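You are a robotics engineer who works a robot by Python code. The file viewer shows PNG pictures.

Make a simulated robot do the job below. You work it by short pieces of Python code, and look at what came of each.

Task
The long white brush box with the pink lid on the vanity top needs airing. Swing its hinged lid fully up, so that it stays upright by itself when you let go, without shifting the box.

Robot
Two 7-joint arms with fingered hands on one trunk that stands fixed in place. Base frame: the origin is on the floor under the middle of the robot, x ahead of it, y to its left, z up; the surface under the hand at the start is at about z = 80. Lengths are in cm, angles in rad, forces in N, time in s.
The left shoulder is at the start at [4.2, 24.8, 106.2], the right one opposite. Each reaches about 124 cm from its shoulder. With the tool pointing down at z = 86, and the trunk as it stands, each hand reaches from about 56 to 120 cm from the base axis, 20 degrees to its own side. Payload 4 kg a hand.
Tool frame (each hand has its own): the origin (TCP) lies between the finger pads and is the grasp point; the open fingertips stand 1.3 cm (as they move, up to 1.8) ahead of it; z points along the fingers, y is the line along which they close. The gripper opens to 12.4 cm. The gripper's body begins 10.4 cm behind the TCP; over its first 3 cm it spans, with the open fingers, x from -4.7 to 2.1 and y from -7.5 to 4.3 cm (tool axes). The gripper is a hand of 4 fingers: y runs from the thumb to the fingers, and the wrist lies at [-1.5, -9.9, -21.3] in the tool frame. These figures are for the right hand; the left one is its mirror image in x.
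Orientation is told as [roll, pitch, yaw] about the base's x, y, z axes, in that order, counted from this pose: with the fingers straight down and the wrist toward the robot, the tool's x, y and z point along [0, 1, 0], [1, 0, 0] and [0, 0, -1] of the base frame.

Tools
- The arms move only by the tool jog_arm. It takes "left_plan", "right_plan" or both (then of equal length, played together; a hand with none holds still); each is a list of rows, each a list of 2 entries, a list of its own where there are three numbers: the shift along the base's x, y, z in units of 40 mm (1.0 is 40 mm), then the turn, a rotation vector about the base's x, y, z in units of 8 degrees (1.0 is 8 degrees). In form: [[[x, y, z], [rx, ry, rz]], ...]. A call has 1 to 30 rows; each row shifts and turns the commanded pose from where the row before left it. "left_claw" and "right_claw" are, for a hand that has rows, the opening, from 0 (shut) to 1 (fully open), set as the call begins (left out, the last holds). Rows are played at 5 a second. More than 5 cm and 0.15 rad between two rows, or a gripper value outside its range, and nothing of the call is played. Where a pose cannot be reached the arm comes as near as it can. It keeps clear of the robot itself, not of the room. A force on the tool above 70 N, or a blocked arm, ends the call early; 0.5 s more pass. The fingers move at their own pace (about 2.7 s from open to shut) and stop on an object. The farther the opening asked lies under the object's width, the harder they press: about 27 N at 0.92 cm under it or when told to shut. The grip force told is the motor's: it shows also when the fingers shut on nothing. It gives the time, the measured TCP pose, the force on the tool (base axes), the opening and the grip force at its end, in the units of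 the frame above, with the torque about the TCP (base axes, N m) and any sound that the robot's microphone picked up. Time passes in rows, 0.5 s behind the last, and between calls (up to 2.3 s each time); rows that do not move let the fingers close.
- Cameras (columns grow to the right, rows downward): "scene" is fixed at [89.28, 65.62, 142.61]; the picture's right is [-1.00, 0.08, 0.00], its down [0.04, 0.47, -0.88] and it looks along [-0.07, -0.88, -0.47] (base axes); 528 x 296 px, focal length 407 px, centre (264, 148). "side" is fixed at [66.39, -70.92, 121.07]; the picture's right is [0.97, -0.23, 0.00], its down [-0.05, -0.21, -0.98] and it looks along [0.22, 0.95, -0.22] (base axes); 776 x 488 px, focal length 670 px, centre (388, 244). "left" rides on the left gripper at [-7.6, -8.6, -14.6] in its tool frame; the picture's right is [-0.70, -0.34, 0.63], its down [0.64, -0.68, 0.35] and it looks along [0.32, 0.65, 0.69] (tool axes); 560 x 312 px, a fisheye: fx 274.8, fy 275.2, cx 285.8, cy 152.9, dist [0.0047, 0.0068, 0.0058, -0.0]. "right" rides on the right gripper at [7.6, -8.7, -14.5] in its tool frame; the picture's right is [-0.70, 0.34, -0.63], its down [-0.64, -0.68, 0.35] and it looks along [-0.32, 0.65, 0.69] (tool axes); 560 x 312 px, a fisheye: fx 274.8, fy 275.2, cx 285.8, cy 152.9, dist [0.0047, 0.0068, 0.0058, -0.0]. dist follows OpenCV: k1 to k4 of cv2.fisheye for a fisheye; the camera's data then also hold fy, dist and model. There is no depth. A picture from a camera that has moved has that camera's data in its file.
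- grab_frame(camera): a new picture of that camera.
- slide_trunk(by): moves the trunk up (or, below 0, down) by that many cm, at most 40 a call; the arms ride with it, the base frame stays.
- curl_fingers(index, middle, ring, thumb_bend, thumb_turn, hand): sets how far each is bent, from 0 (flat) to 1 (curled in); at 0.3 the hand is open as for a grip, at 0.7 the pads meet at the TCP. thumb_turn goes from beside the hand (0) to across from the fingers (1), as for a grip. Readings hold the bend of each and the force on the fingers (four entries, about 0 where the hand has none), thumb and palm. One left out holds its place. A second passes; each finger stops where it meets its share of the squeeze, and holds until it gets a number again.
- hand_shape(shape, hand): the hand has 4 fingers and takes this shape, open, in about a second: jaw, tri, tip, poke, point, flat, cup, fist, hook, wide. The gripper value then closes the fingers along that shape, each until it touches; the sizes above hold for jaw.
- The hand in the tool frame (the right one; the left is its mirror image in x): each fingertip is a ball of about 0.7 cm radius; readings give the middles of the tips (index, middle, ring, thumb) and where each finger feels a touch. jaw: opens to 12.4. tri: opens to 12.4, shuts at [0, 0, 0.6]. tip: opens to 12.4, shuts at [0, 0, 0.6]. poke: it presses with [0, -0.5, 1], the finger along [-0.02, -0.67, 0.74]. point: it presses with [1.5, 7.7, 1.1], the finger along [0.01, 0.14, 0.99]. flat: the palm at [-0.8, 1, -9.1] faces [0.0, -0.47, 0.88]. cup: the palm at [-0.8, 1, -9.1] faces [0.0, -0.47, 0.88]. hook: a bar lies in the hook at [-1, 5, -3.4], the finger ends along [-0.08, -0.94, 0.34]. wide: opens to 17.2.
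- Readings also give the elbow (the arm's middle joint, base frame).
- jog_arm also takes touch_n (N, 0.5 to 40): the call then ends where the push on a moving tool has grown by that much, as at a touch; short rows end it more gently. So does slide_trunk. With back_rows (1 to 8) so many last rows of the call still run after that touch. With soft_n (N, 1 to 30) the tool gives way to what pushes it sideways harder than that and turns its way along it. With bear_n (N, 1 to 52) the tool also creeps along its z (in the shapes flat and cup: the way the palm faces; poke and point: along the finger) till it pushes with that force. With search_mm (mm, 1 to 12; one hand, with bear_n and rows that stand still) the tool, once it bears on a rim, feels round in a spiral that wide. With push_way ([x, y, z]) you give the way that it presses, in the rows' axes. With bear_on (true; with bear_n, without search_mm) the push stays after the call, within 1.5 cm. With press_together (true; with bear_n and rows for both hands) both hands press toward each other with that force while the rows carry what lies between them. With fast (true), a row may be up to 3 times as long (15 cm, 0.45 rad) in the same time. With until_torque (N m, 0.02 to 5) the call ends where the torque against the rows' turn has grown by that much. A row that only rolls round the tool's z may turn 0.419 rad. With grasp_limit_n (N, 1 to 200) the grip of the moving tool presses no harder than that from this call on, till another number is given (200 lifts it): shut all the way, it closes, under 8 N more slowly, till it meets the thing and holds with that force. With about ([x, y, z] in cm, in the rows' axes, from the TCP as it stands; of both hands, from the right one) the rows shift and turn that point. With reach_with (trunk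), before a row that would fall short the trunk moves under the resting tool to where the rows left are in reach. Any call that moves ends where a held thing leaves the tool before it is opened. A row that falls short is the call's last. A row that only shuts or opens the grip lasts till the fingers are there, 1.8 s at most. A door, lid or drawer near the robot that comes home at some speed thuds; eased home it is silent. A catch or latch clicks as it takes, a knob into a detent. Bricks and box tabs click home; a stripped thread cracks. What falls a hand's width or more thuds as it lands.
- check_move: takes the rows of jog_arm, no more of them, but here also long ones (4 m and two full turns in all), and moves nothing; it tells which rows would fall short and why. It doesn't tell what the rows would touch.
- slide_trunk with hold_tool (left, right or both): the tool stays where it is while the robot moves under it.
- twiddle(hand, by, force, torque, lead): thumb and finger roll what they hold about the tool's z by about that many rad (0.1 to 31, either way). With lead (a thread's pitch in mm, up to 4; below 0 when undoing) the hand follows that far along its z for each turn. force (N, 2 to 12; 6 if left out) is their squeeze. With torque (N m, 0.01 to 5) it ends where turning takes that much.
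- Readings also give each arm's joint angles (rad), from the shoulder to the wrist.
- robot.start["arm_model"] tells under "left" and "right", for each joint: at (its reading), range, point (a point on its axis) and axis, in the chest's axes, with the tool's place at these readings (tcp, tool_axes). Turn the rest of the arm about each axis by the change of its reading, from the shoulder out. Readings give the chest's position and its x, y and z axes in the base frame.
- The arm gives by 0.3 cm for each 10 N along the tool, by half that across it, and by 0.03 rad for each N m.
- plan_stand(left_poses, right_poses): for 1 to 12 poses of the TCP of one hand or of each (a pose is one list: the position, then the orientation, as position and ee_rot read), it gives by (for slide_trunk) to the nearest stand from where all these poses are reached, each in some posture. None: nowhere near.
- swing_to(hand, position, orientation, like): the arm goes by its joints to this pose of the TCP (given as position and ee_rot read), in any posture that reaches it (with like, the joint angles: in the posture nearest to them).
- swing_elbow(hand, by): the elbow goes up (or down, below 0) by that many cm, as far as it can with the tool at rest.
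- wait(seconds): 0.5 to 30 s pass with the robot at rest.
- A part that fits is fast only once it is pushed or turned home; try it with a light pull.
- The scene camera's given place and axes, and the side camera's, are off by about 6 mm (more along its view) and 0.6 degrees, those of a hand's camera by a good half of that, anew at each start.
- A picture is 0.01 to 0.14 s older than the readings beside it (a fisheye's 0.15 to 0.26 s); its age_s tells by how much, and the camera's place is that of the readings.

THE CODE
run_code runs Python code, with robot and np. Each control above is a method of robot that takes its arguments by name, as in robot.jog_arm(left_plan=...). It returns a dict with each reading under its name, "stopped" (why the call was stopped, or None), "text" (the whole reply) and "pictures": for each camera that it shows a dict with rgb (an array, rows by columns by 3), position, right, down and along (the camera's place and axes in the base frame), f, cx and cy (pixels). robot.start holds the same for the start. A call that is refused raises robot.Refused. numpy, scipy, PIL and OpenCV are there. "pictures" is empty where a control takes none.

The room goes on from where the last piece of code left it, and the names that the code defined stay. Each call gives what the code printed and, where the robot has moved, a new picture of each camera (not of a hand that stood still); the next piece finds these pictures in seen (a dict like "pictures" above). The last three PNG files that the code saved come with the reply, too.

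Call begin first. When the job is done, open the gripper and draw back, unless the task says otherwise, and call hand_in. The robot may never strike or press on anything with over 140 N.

Request:
begin()

```text
The code runs in /workdir/runs/start0.
clock: 0.0
left_position: [77.68, 27.73, 115.79]
left_ee_rot: [0.0, 0.001, -0.003]
left_contact_force: [0.3, 0.1, 0.8]
left_torque: [0.0, -0.01, 0.05]
left_finger_gap: 12.37
left_gripper_force: 0.0
left_shape: jaw
left_bend: [0.3, 0.3, 0.3, 0.3, 0.98]
left_finger forces: [0.0, 0.0, 0.0, 0.1, 0.0, 0.0]
left_fingertips: [[-0.8, 6.86, 0.53], [0.91, 6.94, 0.53], [2.6, 7.07, 0.02], [0.01, -6.99, 0.06]]
left_joint angles: [1.522, 0.616, -0.576, 1.737, 0.916, -1.995, 0.627]
left_elbow: [47.43, 53.0, 100.32]
right_position: [70.87, -26.17, 112.05]
right_ee_rot: [0.0, 0.001, 0.0]
right_contact_force: [1.1, 0.2, -0.8]
right_torque: [-0.01, 0.0, 0.05]
right_finger_gap: 12.41
right_gripper_force: 0.0
right_shape: jaw
right_bend: [0.3, 0.3, 0.3, 0.3, 0.98]
right_finger forces: [0.0, 0.0, 0.0, 0.1, 0.0, 0.0]
right_fingertips: [[0.82, 6.85, 0.4], [-0.89, 6.9, 0.49], [-2.65, 7.07, -0.07], [0.01, -6.98, 0.11]]
right_joint angles: [1.642, 0.833, -0.866, 1.941, -1.977, 1.836, -2.26]
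right_elbow: [41.85, -61.65, 105.64]
trunk travel left (down, up): [-22.5, 25.3]
chest position: [0.79, 0.02, 106.61]
chest axes: [[0.9873, -0.0001, -0.1589], [0.0002, 1.0, 0.0003], [0.1589, -0.0004, 0.9873]]
at 0 s; pictures: scene, right, left, side
```

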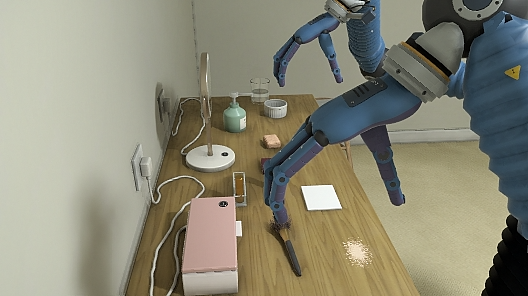

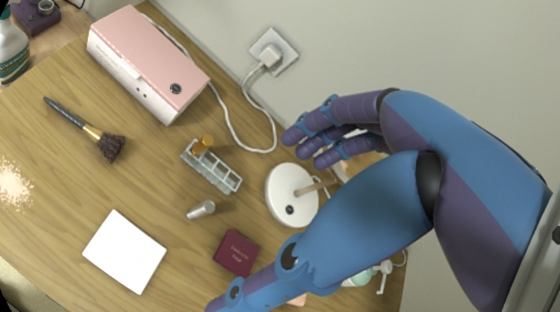

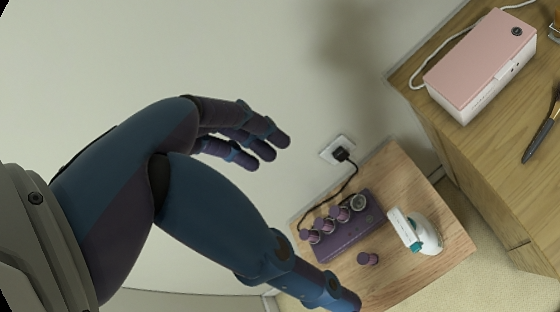

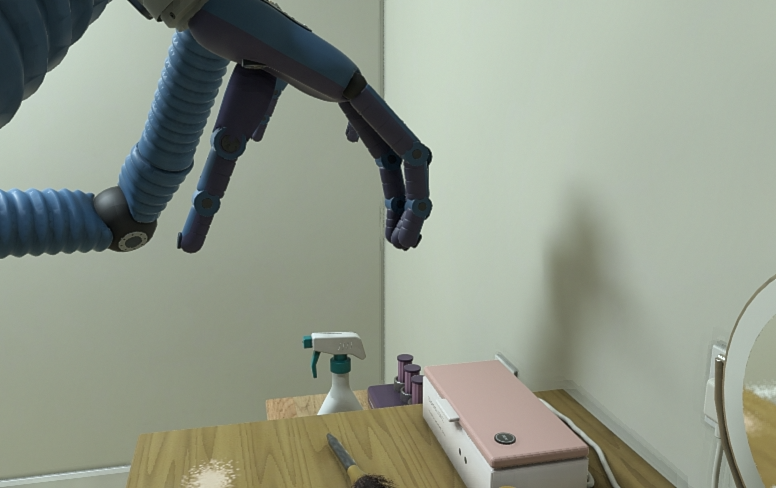

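```python
import numpy as np, cv2
from PIL import Image
st=robot.start
print(st.keys())
P=st['pictures']
for k,v in P.items():
    print(k,{a:b for a,b in v.items() if a!='rgb'})
def crop(im,box,s,name):
    x0,y0,x1,y1=box
    c=cv2.resize(np.ascontiguousarray(im[y0:y1,x0:x1]),None,fx=s,fy=s,interpolation=cv2.INTER_CUBIC)
    Image.fromarray(c).save(name)
crop(P['scene']['rgb'],(140,170,300,296),6,'a.png')
crop(P['side']['rgb'],(400,340,620,488),5,'b.png')
crop(P['right']['rgb'],(60,0,260,150),6,'c.png')
print(st['arm_model'])
```

```text
dict_keys(['stopped', 'text', 'clock', 'left_position', 'left_ee_rot', 'left_contact_force', 'left_torque', 'left_finger_gap', 'left_gripper_force', 'left_shape', 'left_bend', 'left_finger forces', 'left_fingertips', 'left_joint angles', 'left_elbow', 'right_position', 'right_ee_rot', 'right_contact_force', 'right_torque', 'right_finger_gap', 'right_gripper_force', 'right_shape', 'right_bend', 'right_finger forces', 'right_fingertips', 'right_joint angles', 'right_elbow', 'trunk travel left (down, up)', 'chest position', 'chest axes', 'pictures', 'arm_model'])
scene {'position': array([ 89.28,  65.62, 142.61]), 'right': array([-0.9968,  0.08  ,  0.    ]), 'down': array([ 0.0374,  0.4663, -0.8838]), 'along': array([-0.0707, -0.881 , -0.4678]), 'f': 406.6, 'cx': 264.0, 'cy': 148.0, 'age_s': 0.057}
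right {'position': array([ 62.27, -18.52, 126.51]), 'right': array([ 0.3362, -0.6973,  0.6331]), 'down': array([-0.6826, -0.6436, -0.3463]), 'along': array([ 0.6489, -0.3157, -0.6923]), 'f': 274.8, 'cx': 285.8, 'cy': 152.9, 'fy': 275.2, 'dist': array([ 0.0047,  0.0068,  0.0058, -0.    ]), 'model': 'fisheye', 'age_s': 0.181}
left {'position': array([ 69.02,  20.26, 130.14]), 'right': array([-0.3373, -0.6966, -0.6331]), 'down': array([-0.6814,  0.6447, -0.3463]), 'along': array([ 0.6495,  0.3147, -0.6923]), 'f': 274.8, 'cx': 285.8, 'cy': 152.9, 'fy': 275.2, 'dist': array([ 0.0047,  0.0068,  0.0058, -0.    ]), 'model': 'fisheye', 'age_s': 0.186}
side {'position': array([ 66.39, -70.92, 121.07]), 'right': array([ 0.9739, -0.2268,  0.    ]), 'down': array([-0.049 , -0.2103, -0.9764]), 'along': array([ 0.2215,  0.9509, -0.216 ]), 'f': 670.4, 'cx': 388.0, 'cy': 244.0, 'age_s': 0.081}
{'left': {'at': [1.52245, 0.6154, -0.57561, 1.73625, 0.91612, -1.99421, 0.62588], 'range': [[-1.15192, 2.96706], [-0.40143, 2.56563], [-2.56563, 2.56563], [0.03491, 2.51327], [-2.86234, 2.86234], [-2.00713, 2.00713], [-3.00197, 3.00197]], 'point': [[3.34, 16.31, 0.12], [3.34, 24.84, 0.12], [16.07, 33.85, -0.42], [47.04, 53.23, 1.33], [53.43, 46.85, 14.28], [60.29, 29.45, 41.03], [64.28, 29.44, 37.24]], 'axis': [[-0.0001, -1.0, 0.0003], [0.0423, 0.0003, 0.9991], [-0.8159, -0.5772, 0.0348], [0.4607, -0.6852, -0.5641], [-0.2102, 0.5332, -0.8194], [-0.4035, -0.8108, -0.4241], [-0.7254, 0.001, 0.6883]], 'slides': [False, False, False, False, False, False, False], 'tcp': [73.58, 27.92, 21.64], 'tool_axes': [[0.0003, 1.0, -0.0011], [0.9863, -0.0001, 0.1651], [0.1651, -0.0012, -0.9863]]}, 'right': {'at': [1.64253, 0.83305, -0.86499, 1.94133, -1.97676, 1.83539, -2.2595], 'range': [[-1.15192, 2.96706], [-0.40143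, 2.56563], [-2.56563, 2.56563], [0.03491, 2.51327], [-2.86234, 2.86234], [-2.00713, 2.00713], [-3.00197, 3.00197]], 'point': [[3.34, -16.24, 0.13], [3.34, -24.77, 0.13], [13.8, -36.31, 0.95], [40.07, -61.38, 5.39], [46.62, -51.77, 16.07], [54.25, -27.45, 36.45], [58.23, -27.45, 32.66]], 'axis': [[-0.0001, -1.0, 0.0003], [0.0777, -0.0003, -0.997], [0.6705, -0.7401, 0.0525], [-0.5377, -0.436, 0.7217], [0.2336, 0.7454, 0.6244], [-0.5319, 0.6355, -0.5596], [0.7245, -0.0006, -0.6893]], 'slides': [False, False, False, False, False, False, False], 'tcp': [67.51, -25.96, 17.04], 'tool_axes': [[0.0004, 1.0, -0.0004], [0.9865, -0.0003, 0.1638], [0.1638, -0.0005, -0.9865]]}}
at 0 s; pictures: a.png, b.png, c.png
```

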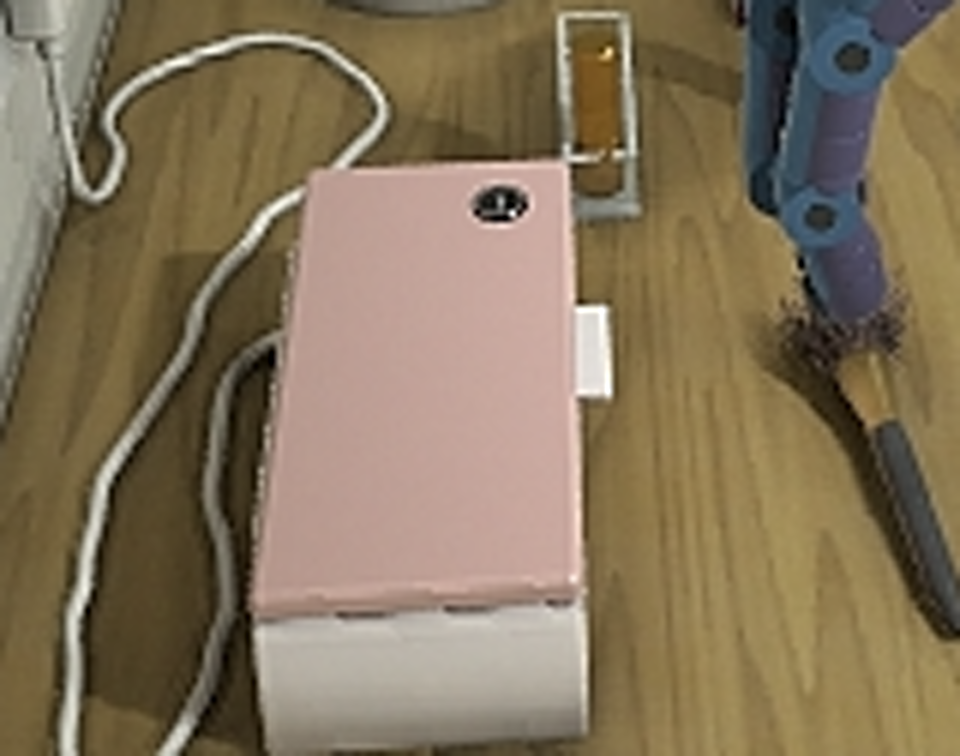

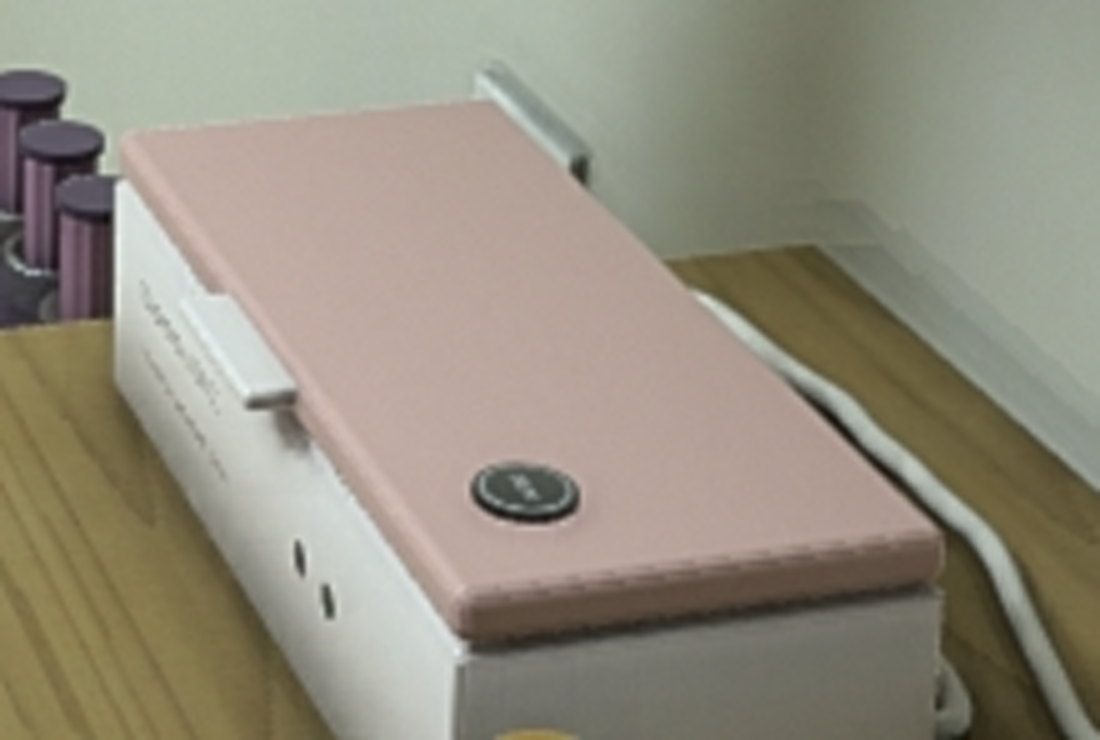

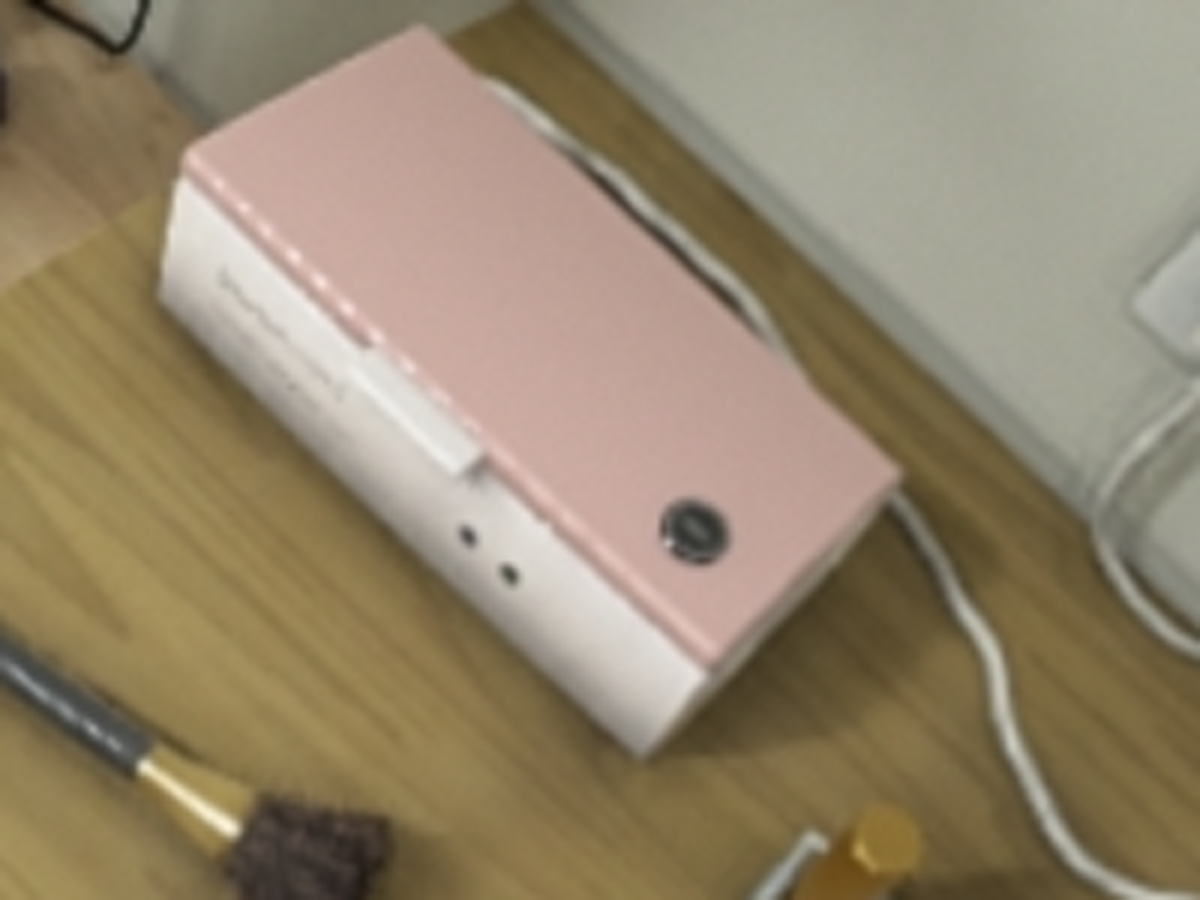

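```python
def ray(c,u,v):
    if c.get('model')=='fisheye':
        K=np.array([[c['f'],0,c['cx']],[0,c['fy'],c['cy']],[0,0,1]])
        p=cv2.fisheye.undistortPoints(np.array([[[u,v]]],float),K,np.array(c['dist'],float))[0,0]
    else:
        p=((u-c['cx'])/c['f'],(v-c['cy'])/c['f'])
    d=p[0]*np.array(c['right'])+p[1]*np.array(c['down'])+np.array(c['along'])
    return np.array(c['position']),d/np.linalg.norm(d)
def proj(c,X):
    X=np.atleast_2d(X)-c['position']
    Q=np.stack([X@c['right'],X@c['down'],X@c['along']],1)
    if c.get('model')=='fisheye':
        r=np.hypot(Q[:,0],Q[:,1]);th=np.arctan2(r,Q[:,2]);k=c['dist']
        td=th*(1+k[0]*th**2+k[1]*th**4+k[2]*th**6+k[3]*th**8)
        return np.stack([c['cx']+c['f']*td*Q[:,0]/r,c['cy']+c['fy']*td*Q[:,1]/r],1)
    return np.stack([c['cx']+c['f']*Q[:,0]/Q[:,2],c['cy']+c['f']*Q[:,1]/Q[:,2]],1)
def tri(rays):
    A=np.zeros((3,3));b=np.zeros(3)
    for o,d in rays:
        M=np.eye(3)-np.outer(d,d);A+=M;b+=M@o
    X=np.linalg.solve(A,b)
    return X,[round(float(np.linalg.norm(np.cross(X-o,d))),2) for o,d in rays]
def onz(r,z):
    o,d=r;return o+d*(z-o[2])/d[2]
def uc(p,box,s): return (box[0]+(p[0]+.5)/s-.5,box[1]+(p[1]+.5)/s-.5)
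sc=lambda p:ray(P['scene'],*uc(p,(140,170),6))
sd=lambda p:ray(P['side'],*uc(p,(400,340),5))
rr=lambda p:ray(P['right'],*uc(p,(60,0),6))
pts={'F+':[sc((582,583)),sd((122,135)),rr((187,152))],
'B+':[sc((253,603)),sd((490,100)),rr((422,25))],
'F-':[sc((567,162)),sd((460,597)),rr((712,655))],
'B-':[sc((310,172)),sd((942,532)),rr((900,470))],
'btn':[sc((500,204)),sd((526,487)),rr((695,530))],
'tabF+':[sc((612,395)),sd((180,298)),rr((342,372))],
'tabF-':[sc((608,307)),sd((248,398)),rr((455,470))],
'tabB-':[sc((577,308)),sd((296,390)),rr((482,452))],
'baseF+':[sc((587,735)),sd((117,385)),rr((162,297))],
}
for k,v in pts.items():
    X,e=tri(v);print(k,X.round(2),e)
print(onz(rr((643,757)),80))
crop(P['left']['rgb'],(400,0,560,140),7,'a.png')
crop(P['scene']['rgb'],(100,40,450,296),3,'b.png')
```

```text
F+ [89.81  8.17 86.81] [0.16, 0.42, 0.36]
B+ [100.07   8.23  86.84] [0.15, 0.43, 0.38]
F- [ 89.93 -15.07  86.63] [0.26, 0.36, 0.31]
B- [100.19 -15.11  86.75] [0.22, 0.35, 0.34]
btn [ 92.56 -12.02  86.99] [0.2, 0.32, 0.26]
tabF+ [88.52 -1.04 86.51] [0.22, 0.3, 0.24]
tabF- [88.6  -5.84 86.51] [0.26, 0.45, 0.39]
tabB- [89.71 -5.88 86.54] [0.24, 0.4, 0.34]
baseF+ [89.79  8.06 79.9 ] [0.26, 0.56, 0.48]
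[ 89.96006688 -14.82295361  80.        ]
at 0 s; pictures: a.png, b.png
```

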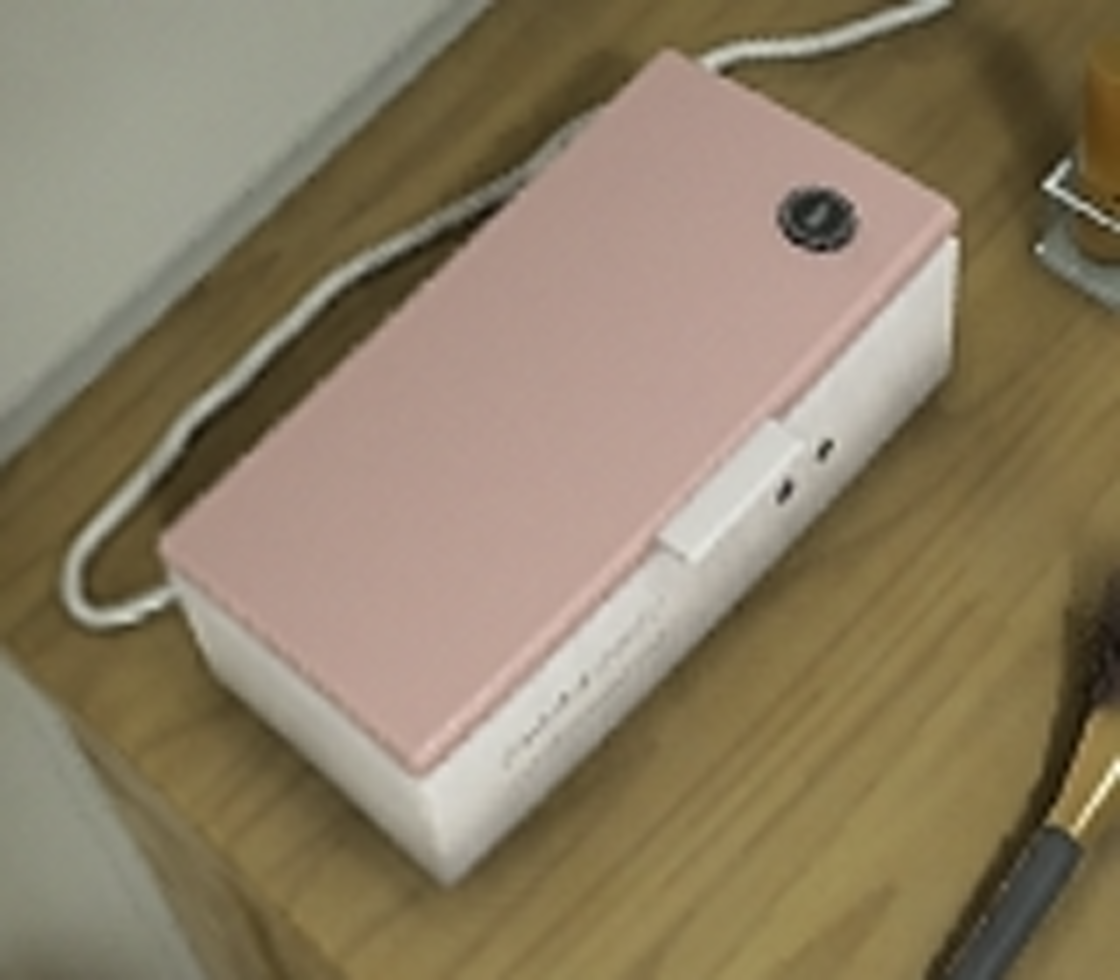

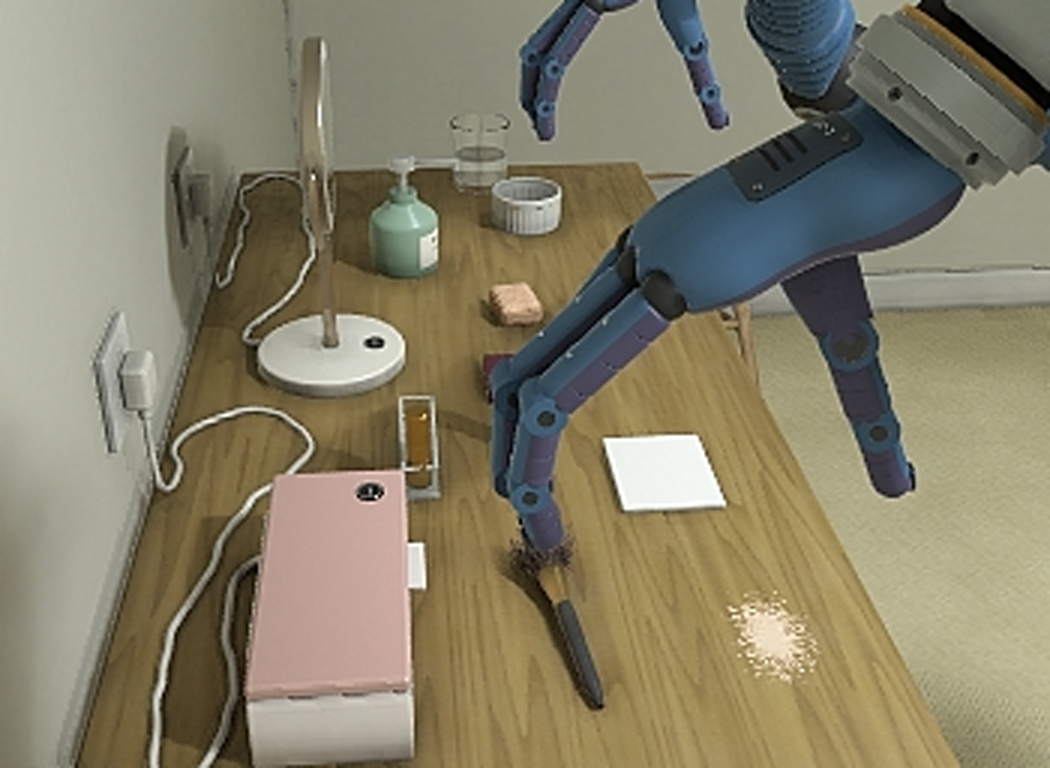

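```python
for nm,p in {'wallbase1':(85,740),'wallbase2':(238,180),'frontedge':(940,740),'brushhead':(540,555),'brushend':(598,705),'holder':(420,497)}.items():
    print(nm,onz(ray(P['scene'],*uc(p,(100,40),3)),80).round(1))
r=robot.hand_shape(shape='flat',hand='right')
print(r['text'])
r=robot.wait(seconds=1)
print(r['text'])
```

```text
wallbase1 [111.7   4.6  80. ]
wallbase2 [112.3 -98.9  80. ]
frontedge [54.8  9.2 80. ]
brushhead [ 79.2 -12.3  80. ]
brushend [77.1  4.2 80. ]
holder [ 88.7 -21.   80. ]
clock: 0.9
left_position: [77.7, 27.72, 115.82]
left_ee_rot: [0.0, 0.001, -0.003]
left_contact_force: [-0.5, -0.1, -0.6]
left_torque: [-0.01, 0.01, 0.01]
left_finger_gap: 12.37
left_gripper_force: 0.1
left_shape: jaw
left_bend: [0.3, 0.3, 0.3, 0.3, 0.98]
left_finger forces: [0.0, 0.1, 0.0, 0.0, 0.1, 0.1]
left_fingertips: [[-0.8, 6.86, 0.53], [0.91, 6.94, 0.53], [2.6, 7.07, 0.02], [0.01, -6.99, 0.06]]
left_joint angles: [1.524, 0.614, -0.576, 1.735, 0.916, -1.995, 0.625]
left_elbow: [47.42, 53.08, 100.54]
right_position: [70.9, -26.18, 112.07]
right_ee_rot: [0.0, 0.001, -0.001]
right_contact_force: [0.0, -0.1, 0.4]
right_torque: [-0.01, -0.03, 0.02]
right_finger_gap: 11.61
right_gripper_force: 0.0
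right_shape: flat
right_bend: [0.03, 0.02, 0.03, 0.99, 0.05]
right_finger forces: [0.0, 0.0, 0.0, 0.0, 0.0, 0.0]
right_fingertips: [[1.16, 11.51, -2.19], [-1.05, 12.74, -1.74], [-3.3, 11.54, -2.14], [5.53, 7.41, -5.19]]
right_joint angles: [1.642, 0.833, -0.866, 1.939, -1.976, 1.836, -2.26]
right_elbow: [41.85, -61.65, 105.64]
trunk travel left (down, up): [-22.5, 25.3]
chest position: [0.79, 0.03, 106.61]
chest axes: [[0.9873, 0.0001, -0.1589], [0.0, 1.0, 0.0003], [0.1589, -0.0003, 0.9873]]
clock: 1.9
left_position: [77.7, 27.71, 115.82]
left_ee_rot: [0.0, 0.001, -0.003]
left_contact_force: [0.1, 0.7, -0.1]
left_mean force: [-0.06, 0.07, 0.21]
left_torque: [0.01, -0.02, -0.01]
left_finger_gap: 12.37
left_gripper_force: 0.1
left_shape: jaw
left_bend: [0.3, 0.3, 0.3, 0.3, 0.98]
left_finger forces: [0.0, 0.0, 0.0, 0.0, 0.0, 0.1]
left_fingertips: [[-0.8, 6.86, 0.53], [0.91, 6.94, 0.53], [2.6, 7.07, 0.02], [0.01, -6.99, 0.06]]
left_joint angles: [1.524, 0.614, -0.576, 1.735, 0.916, -1.995, 0.625]
left_elbow: [47.42, 53.08, 100.54]
right_position: [70.9, -26.19, 112.06]
right_ee_rot: [0.0, 0.001, 0.0]
right_contact_force: [0.2, -0.1, -0.5]
right_mean force: [-0.13, 0.07, -0.01]
right_torque: [-0.01, -0.01, 0.01]
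right_finger_gap: 0.0
right_gripper_force: 0.0
right_shape: flat
right_bend: [0.0, 0.0, 0.0, 0.95, 0.0]
right_finger forces: [0.0, 0.0, 0.1, 0.1, 0.0, 0.0]
right_fingertips: [[1.19, 11.9, -2.63], [-1.06, 13.08, -2.05], [-3.23, 12.07, -2.46], [4.77, 7.89, -5.4]]
right_joint angles: [1.642, 0.833, -0.866, 1.941, -1.976, 1.836, -2.26]
right_elbow: [41.85, -61.65, 105.64]
trunk travel left (down, up): [-22.5, 25.3]
chest position: [0.79, 0.02, 106.61]
chest axes: [[0.9873, 0.0001, -0.1589], [0.0, 1.0, 0.0003], [0.1589, -0.0003, 0.9873]]
at 2 s; pictures: scene, right, side
```

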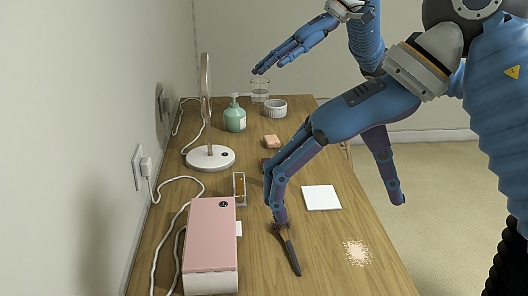

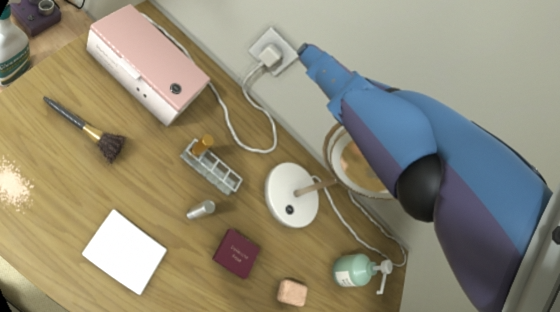

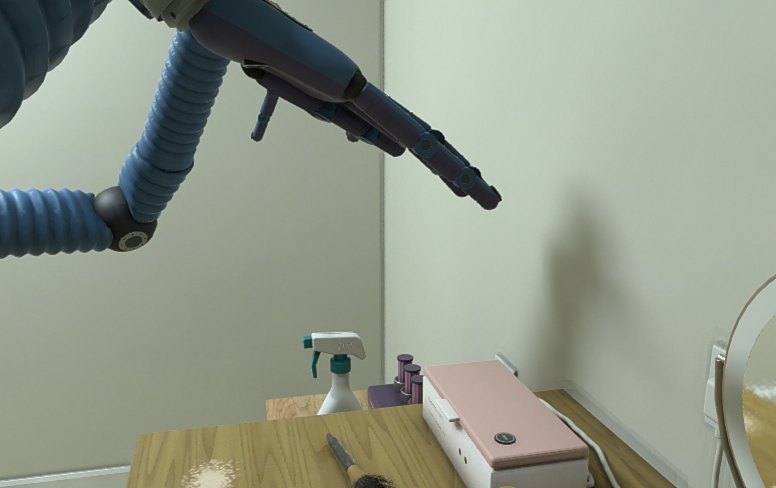

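```python
from scipy.spatial.transform import Rotation as Rot
R0=np.array([[0,1,0],[1,0,0],[0,0,-1.]]).T
def Rof(e): return Rot.from_euler('xyz',e).as_matrix()@R0
def tips(r,h='right'):
    return np.array(r[h+'_position'])+np.array(r[h+'_fingertips'])@Rof(r[h+'_ee_rot']).T
T=tips(r);print(T)
im=seen['side']['rgb'].copy()
print(proj(seen['side'],T),proj(seen['scene'],T),proj(seen['right'],T))
crop(im,(340,70,520,230),6,'a.png')
crop(seen['scene']['rgb'],(240,0,380,90),7,'b.png')
tipT=np.array([-1.06,13.08,-2.05])
def pose_for(tip,pitch_deg):
    e=[0,-np.radians(pitch_deg),0]
    return np.array(tip)-Rof(e)@tipT,e
poses=[]
for tip in [(84,-3.5,95),(86,-3.5,85),(89,-3.5,85),(92,-3.5,93),(98,-3.5,97),(104,-3.5,97)]:
    p,e=pose_for(tip,20);poses.append(list(p)+e);print(p.round(1), (p+Rof(e)@np.array([-1.5,-9.9,-21.3])).round(1))
print(robot.plan_stand(right_poses=poses)['text'])
def rows_to(r,targets,h='right',n=1):
    p=np.array(r[h+'_position']);R=Rof(r[h+'_ee_rot']);rows=[]
    for q in targets:
        q=np.array(q);R2=Rof(q[3:])
        d=(q[:3]-p)/4/n;w=Rot.from_matrix(R2@R.T).as_rotvec()/np.radians(8)/n
        rows+= [[d.tolist(),w.tolist()]]*n
        p=q[:3];R=R2
    return rows
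print(robot.check_move(right_plan=rows_to(r,poses))['text'])
```

```text
[[ 82.80262405 -25.         114.67809869]
 [ 83.98204346 -27.25       114.09691898]
 [ 82.97245396 -29.42       114.50792877]
 [ 78.79539605 -21.42       117.4521073 ]]
[[464.69994701 185.88366098]
 [491.26340973 197.75354819]
 [489.38062503 196.85998423]
 [399.32837316 144.82611151]] [[260.54657587  70.42541805]
 [254.85516378  70.09656014]
 [258.50260014  65.62727221]
 [279.90002841  62.55047816]] [[330.1797375   87.57574537]
 [343.77646237 101.24633776]
 [359.47845499 121.48713522]
 [312.55156527  60.32730953]]
[72.4 -2.4 88.6] [ 55.8  -3.9 105.2]
[74.4 -2.4 78.6] [57.8 -3.9 95.2]
[77.4 -2.4 78.6] [60.8 -3.9 95.2]
[80.4 -2.4 86.6] [ 63.8  -3.9 103.2]
[86.4 -2.4 90.6] [ 69.8  -3.9 107.2]
[92.4 -2.4 90.6] [ 75.8  -3.9 107.2]
by: 0.0
every row is in reach
right fingertips at the last pose, as now bent (base frame): [[102.6, -1.1, 97.3], [103.9, -3.4, 97.1], [102.8, -5.6, 97.2], [97.8, 2.4, 98.5]]
at 2 s; pictures: scene, side, a.png, b.png
```

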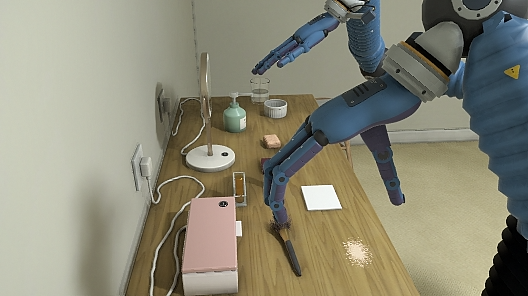

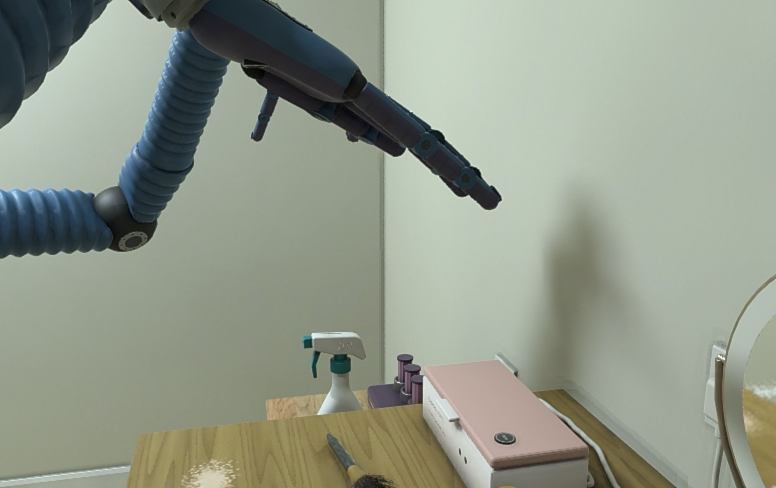

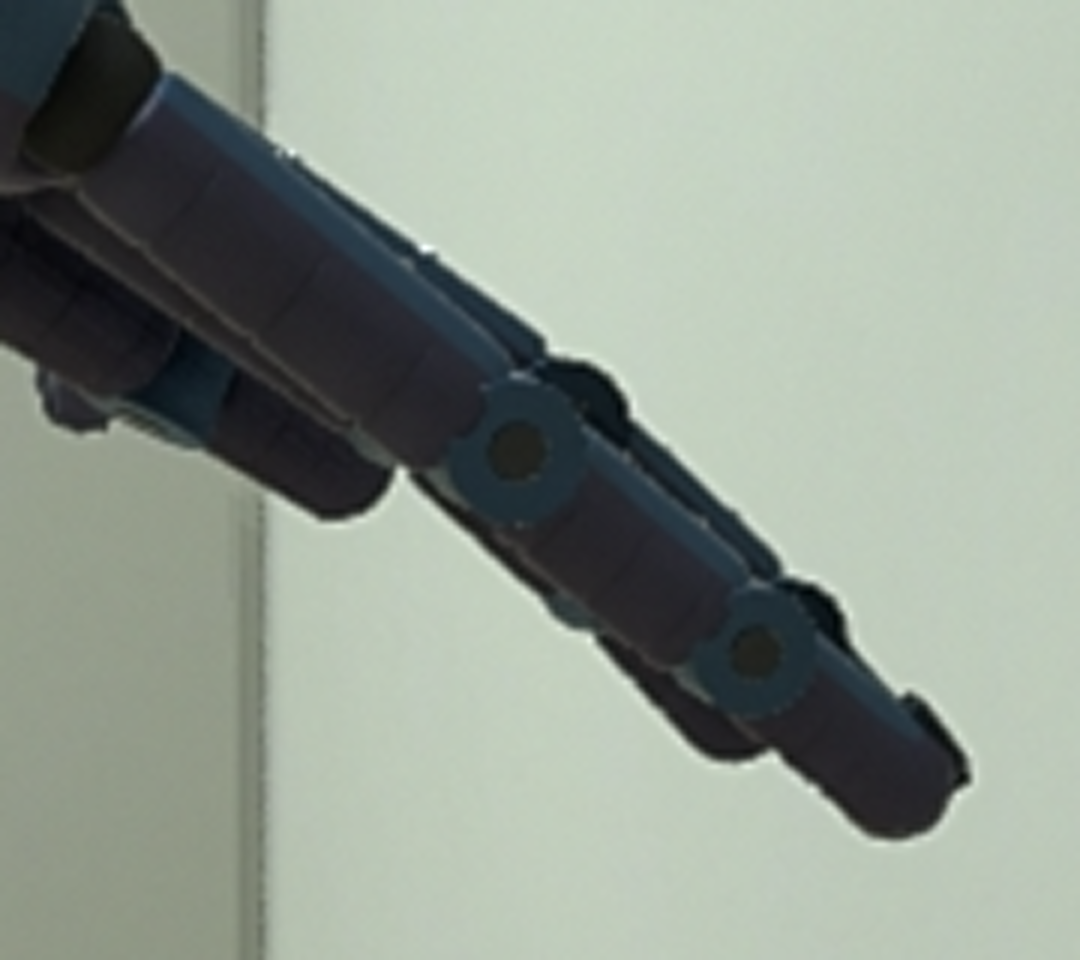

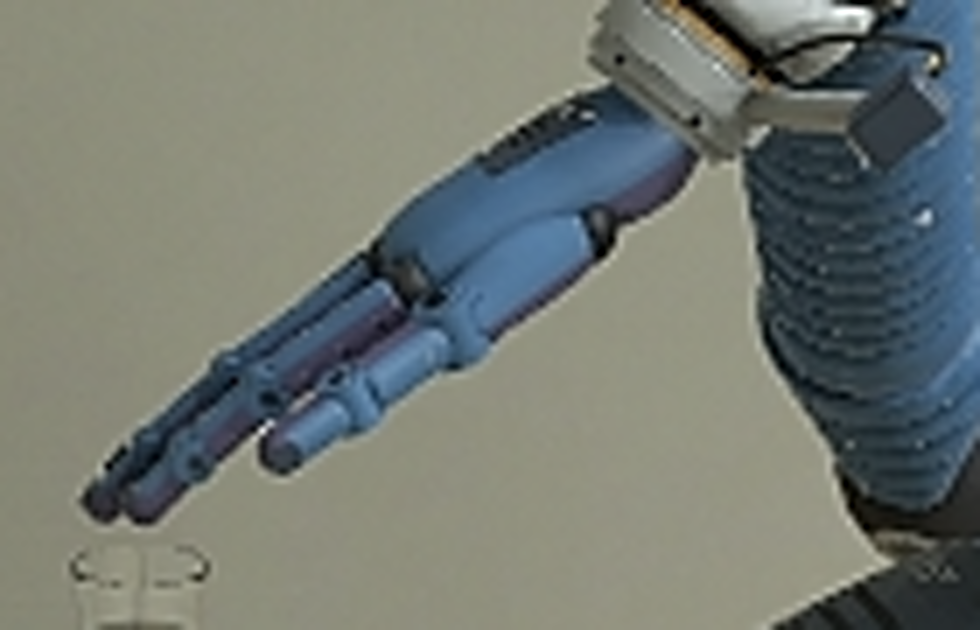

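```python
def show(r,h='right'):
    print('stopped',r['stopped'],'pos',r[h+'_position'],'rot',r[h+'_ee_rot'],'F',r[h+'_contact_force'],r.get(h+'_mean force'),'tq',r[h+'_torque'])
    print(' tips',tips(r,h).round(2).tolist(),'ff',r[h+'_finger forces'],'bend',r[h+'_bend'],'elbow',r[h+'_elbow'],'q',r[h+'_joint angles'])
    for l in r['text'].split('\n'):
        if not l.startswith(('left_','right_','chest','trunk','clock')): print('  >',l)
p,e=pose_for((84,-3.5,95),20)
r=robot.jog_arm(right_plan=rows_to(r,[list(p)+e],n=16))
show(r)
```

```text
stopped None pos [72.29, -2.16, 88.65] rot [-0.006, -0.348, 0.001] F [-0.2, -0.2, -0.2] None tq [0.0, 0.0, -0.01]
 tips [[82.58, -0.94, 95.17], [83.89, -3.2, 95.04], [82.79, -5.36, 95.1], [77.87, 2.65, 96.39]] ff [0.0, 0.0, 0.0, 0.1, 0.1, 0.0] bend [0.0, 0.0, 0.0, 0.95, 0.0] elbow [48.23, -49.87, 94.38] q [1.436, 0.569, -1.262, 2.126, -2.704, 1.655, -1.822]
  > right joints allow a turn about the tool's z of: [0.524, -1.222]
at 6 s; pictures: scene, right, side
```

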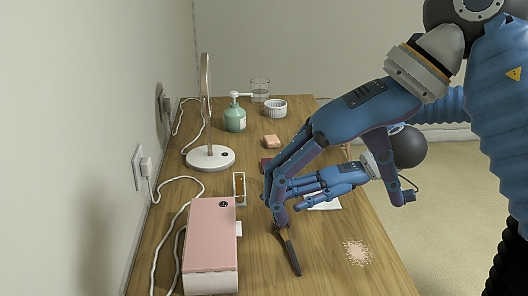

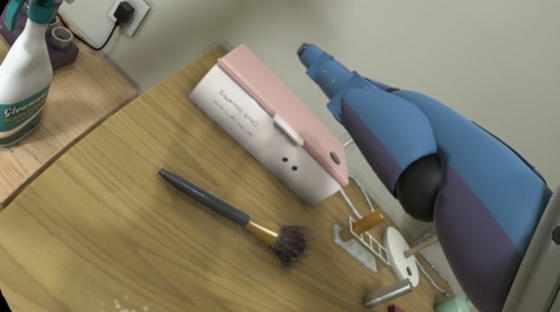

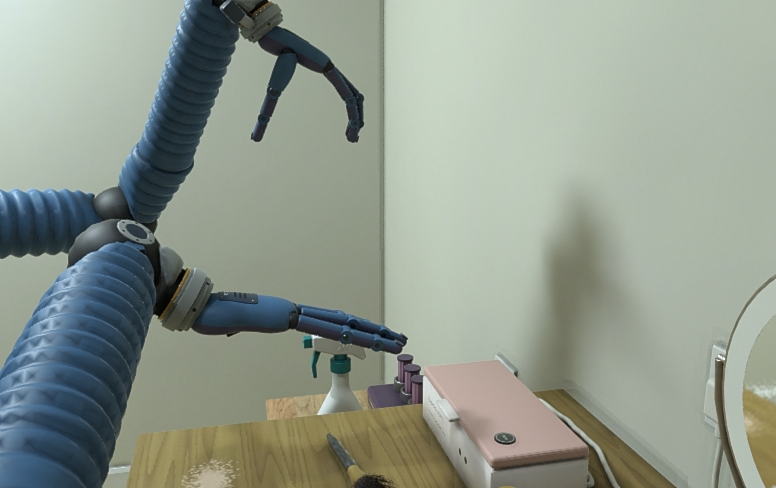

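```python
P1=dict(seen)
r=robot.swing_elbow(hand='right',by=14)
show(r)
crop(P1['right']['rgb'],(180,30,370,220),6,'a.png')
```

```text
stopped None pos [72.19, -2.26, 88.62] rot [-0.006, -0.348, 0.001] F [-0.5, -0.8, 0.4] None tq [0.0, 0.03, -0.02]
 tips [[82.48, -1.04, 95.14], [83.79, -3.3, 95.01], [82.69, -5.46, 95.07], [77.77, 2.55, 96.36]] ff [0.1, 0.1, 0.0, 0.1, 0.0, 0.1] bend [0.0, 0.0, 0.0, 0.95, 0.0] elbow [48.93, -51.45, 108.72] q [1.777, 0.606, -1.642, 2.126, -2.555, 1.499, -1.552]
at 8 s; pictures: scene, side, a.png
```

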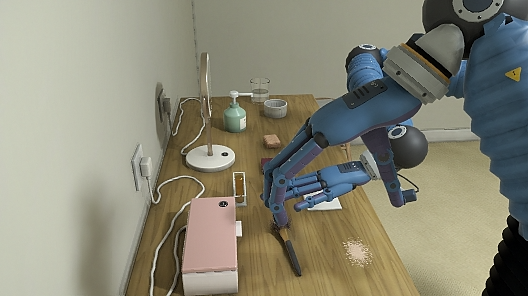

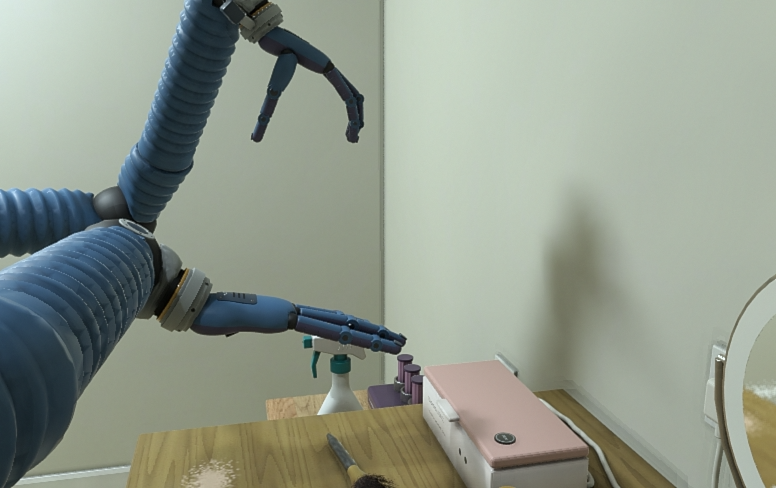

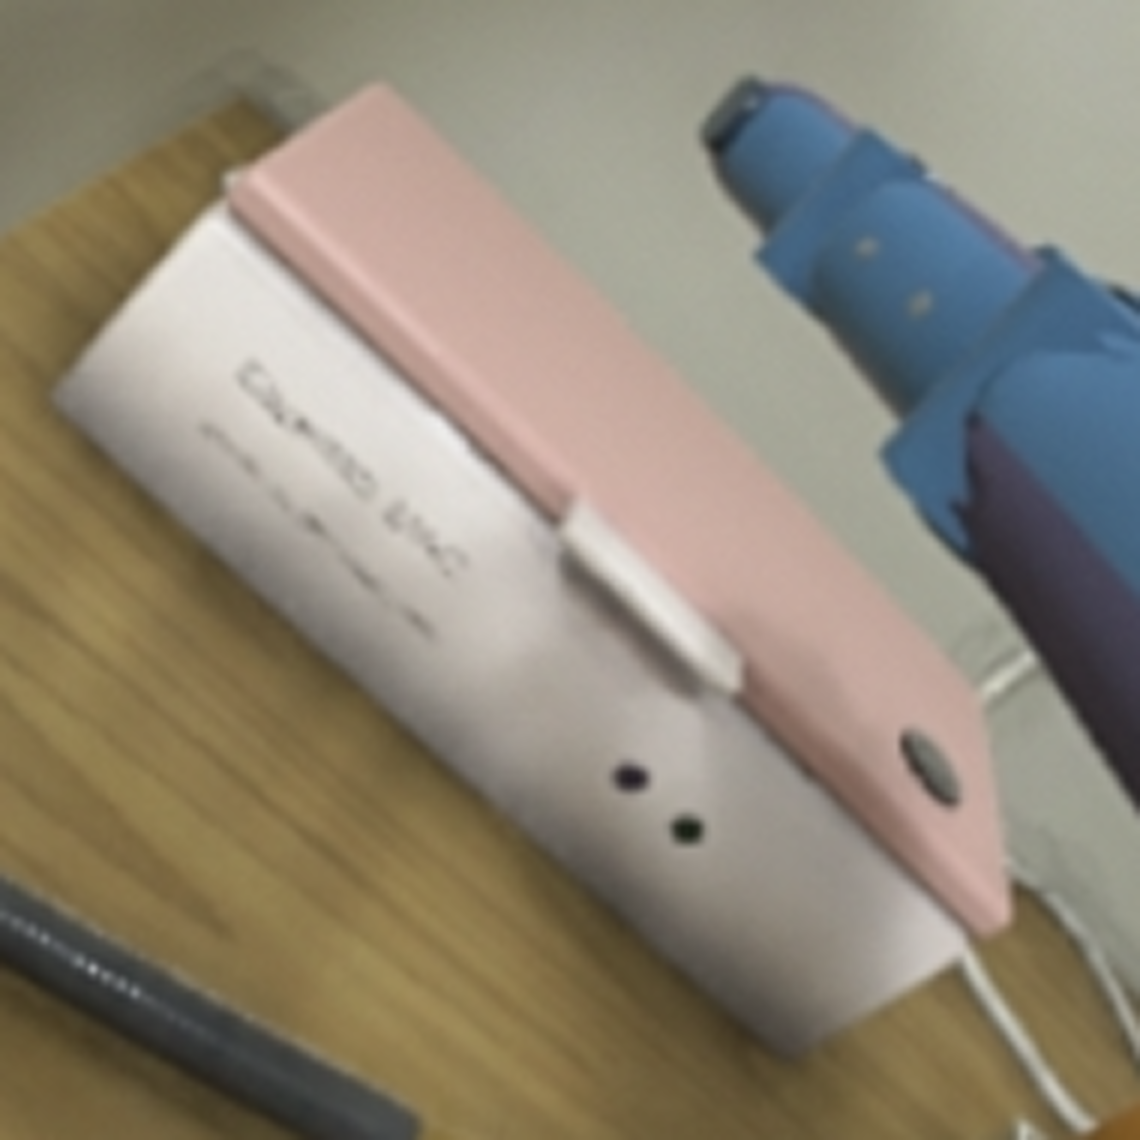

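```python
r1=lambda p:ray(P1['right'],*uc(p,(180,30),6))
for k,p in {'F+':(245,178),'B+':(383,83),'F-':(1008,915),'btn':(930,766),'tabF+':(570,528),'tabF-':(733,683),'baseF+':(52,398)}.items():
    X,e=tri(pts[k]+[r1(p)]);print(k,X.round(2),e)
r=robot.jog_arm(left_plan=[[[-.3,.1,0],[0,0,0]]]*8)
show(r,'left')
def goto(tip,pitch=20,n=8,**kw):
    global r
    p,e=pose_for(tip,pitch)
    r=robot.jog_arm(right_plan=rows_to(r,[list(p)+e],n=n),**kw)
    show(r)
goto((86,-3.5,84.7),n=12,touch_n=4)
```

```text
F+ [89.83  8.22 86.83] [0.18, 0.45, 0.31, 0.09]
B+ [100.07   8.23  86.95] [0.07, 0.53, 0.3, 0.23]
F- [ 89.92 -15.09  86.76] [0.15, 0.47, 0.3, 0.24]
btn [ 92.55 -12.04  87.08] [0.13, 0.38, 0.25, 0.16]
tabF+ [88.52 -1.06 86.61] [0.15, 0.39, 0.21, 0.2]
tabF- [88.61 -5.82 86.62] [0.19, 0.55, 0.33, 0.22]
baseF+ [89.83  8.17 79.98] [0.28, 0.67, 0.34, 0.27]
stopped None pos [67.83, 31.21, 115.75] rot [-0.002, 0.001, -0.003] F [-0.7, 0.2, 0.3] None tq [0.0, -0.01, 0.03]
 tips [[74.69, 30.39, 115.21], [74.77, 32.1, 115.21], [74.91, 33.79, 115.72], [60.84, 31.24, 115.7]] ff [0.0, 0.0, 0.1, 0.0, 0.0, 0.1] bend [0.3, 0.3, 0.3, 0.3, 0.98] elbow [37.89, 64.8, 107.87] q [1.7, 0.93, -0.853, 1.953, 1.26, -1.84, 0.84]
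  > left joints allow a turn about the tool's z of: [3.491, -2.443]
stopped None pos [74.39, -2.7, 78.32] rot [0.002, -0.349, -0.003] F [-0.2, 0.2, 0.4] None tq [-0.01, -0.02, -0.04]
 tips [[84.68, -1.55, 84.86], [85.98, -3.8, 84.72], [84.88, -5.97, 84.75], [79.97, 2.04, 86.1]] ff [0.0, 0.0, 0.1, 0.1, 0.0, 0.0] bend [0.0, 0.0, 0.0, 0.95, 0.0] elbow [48.93, -50.82, 102.84] q [1.66, 0.599, -1.728, 2.059, -2.717, 1.412, -1.496]
  > right joints allow a turn about the tool's z of: [5.061, -1.396]
at 15 s; pictures: scene, right, left, side
```

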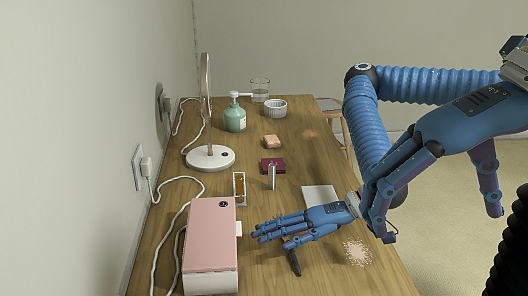

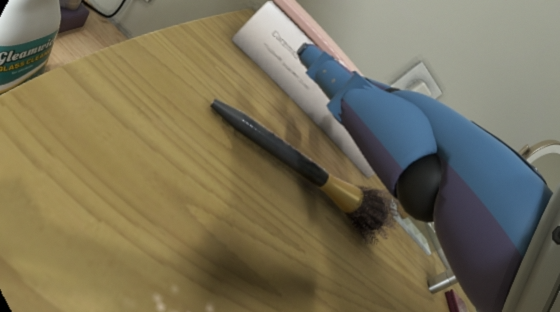

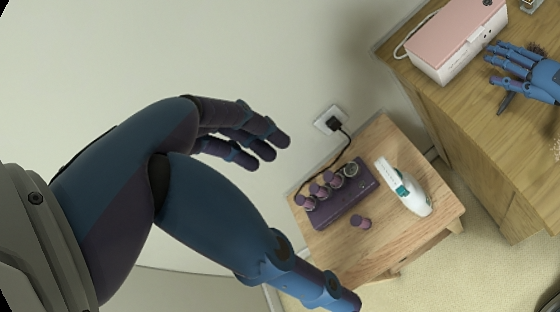

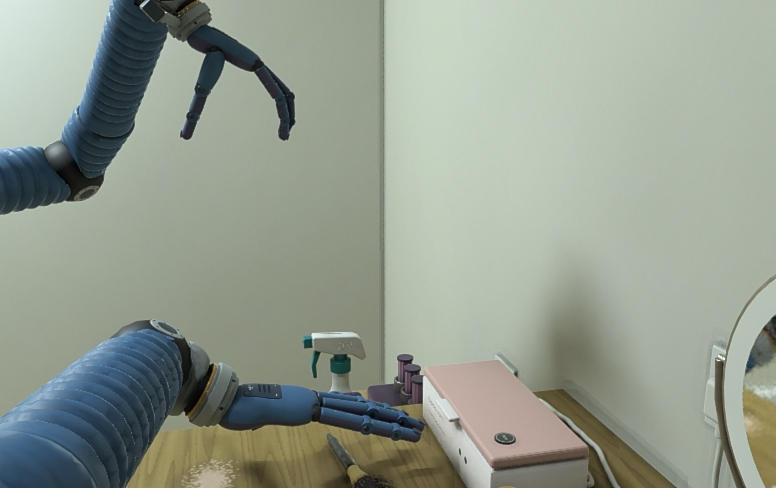

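```python
goto((88.5,-3.5,84.8),n=8,touch_n=2.5)
def look():
    s=robot.grab_frame(camera='side')['pictures']['side'];c=robot.grab_frame(camera='scene')['pictures']['scene']
    return s,c
s,c=look()
crop(s['rgb'],(380,370,520,480),8,'a.png')
crop(c['rgb'],(200,195,300,275),10,'b.png')
print(proj(s,tips(r)),proj(c,tips(r)))
```

```text
stopped None pos [76.94, -2.31, 78.41] rot [0.002, -0.349, -0.003] F [0.1, -0.4, 0.8] None tq [0.01, -0.01, 0.02]
 tips [[87.23, -1.16, 84.95], [88.53, -3.41, 84.81], [87.43, -5.58, 84.84], [82.52, 2.43, 86.19]] ff [0.1, 0.0, 0.0, 0.0, 0.0, 0.0] bend [0.0, 0.0, 0.0, 0.95, 0.0] elbow [49.55, -50.33, 103.07] q [1.662, 0.583, -1.723, 1.998, -2.707, 1.374, -1.518]
  > right joints allow a turn about the tool's z of: [5.585, -1.222]
[[426.04815115 410.60928725]
 [442.45116451 419.36821675]
 [438.97926072 429.06260224]
 [380.30139951 391.90662025]] [[248.41373449 241.39950103]
 [241.92500867 235.2785472 ]
 [246.55930175 228.46448445]
 [272.2985734  247.24003195]]
at 17 s; pictures: scene, right, side, a.png, b.png
```

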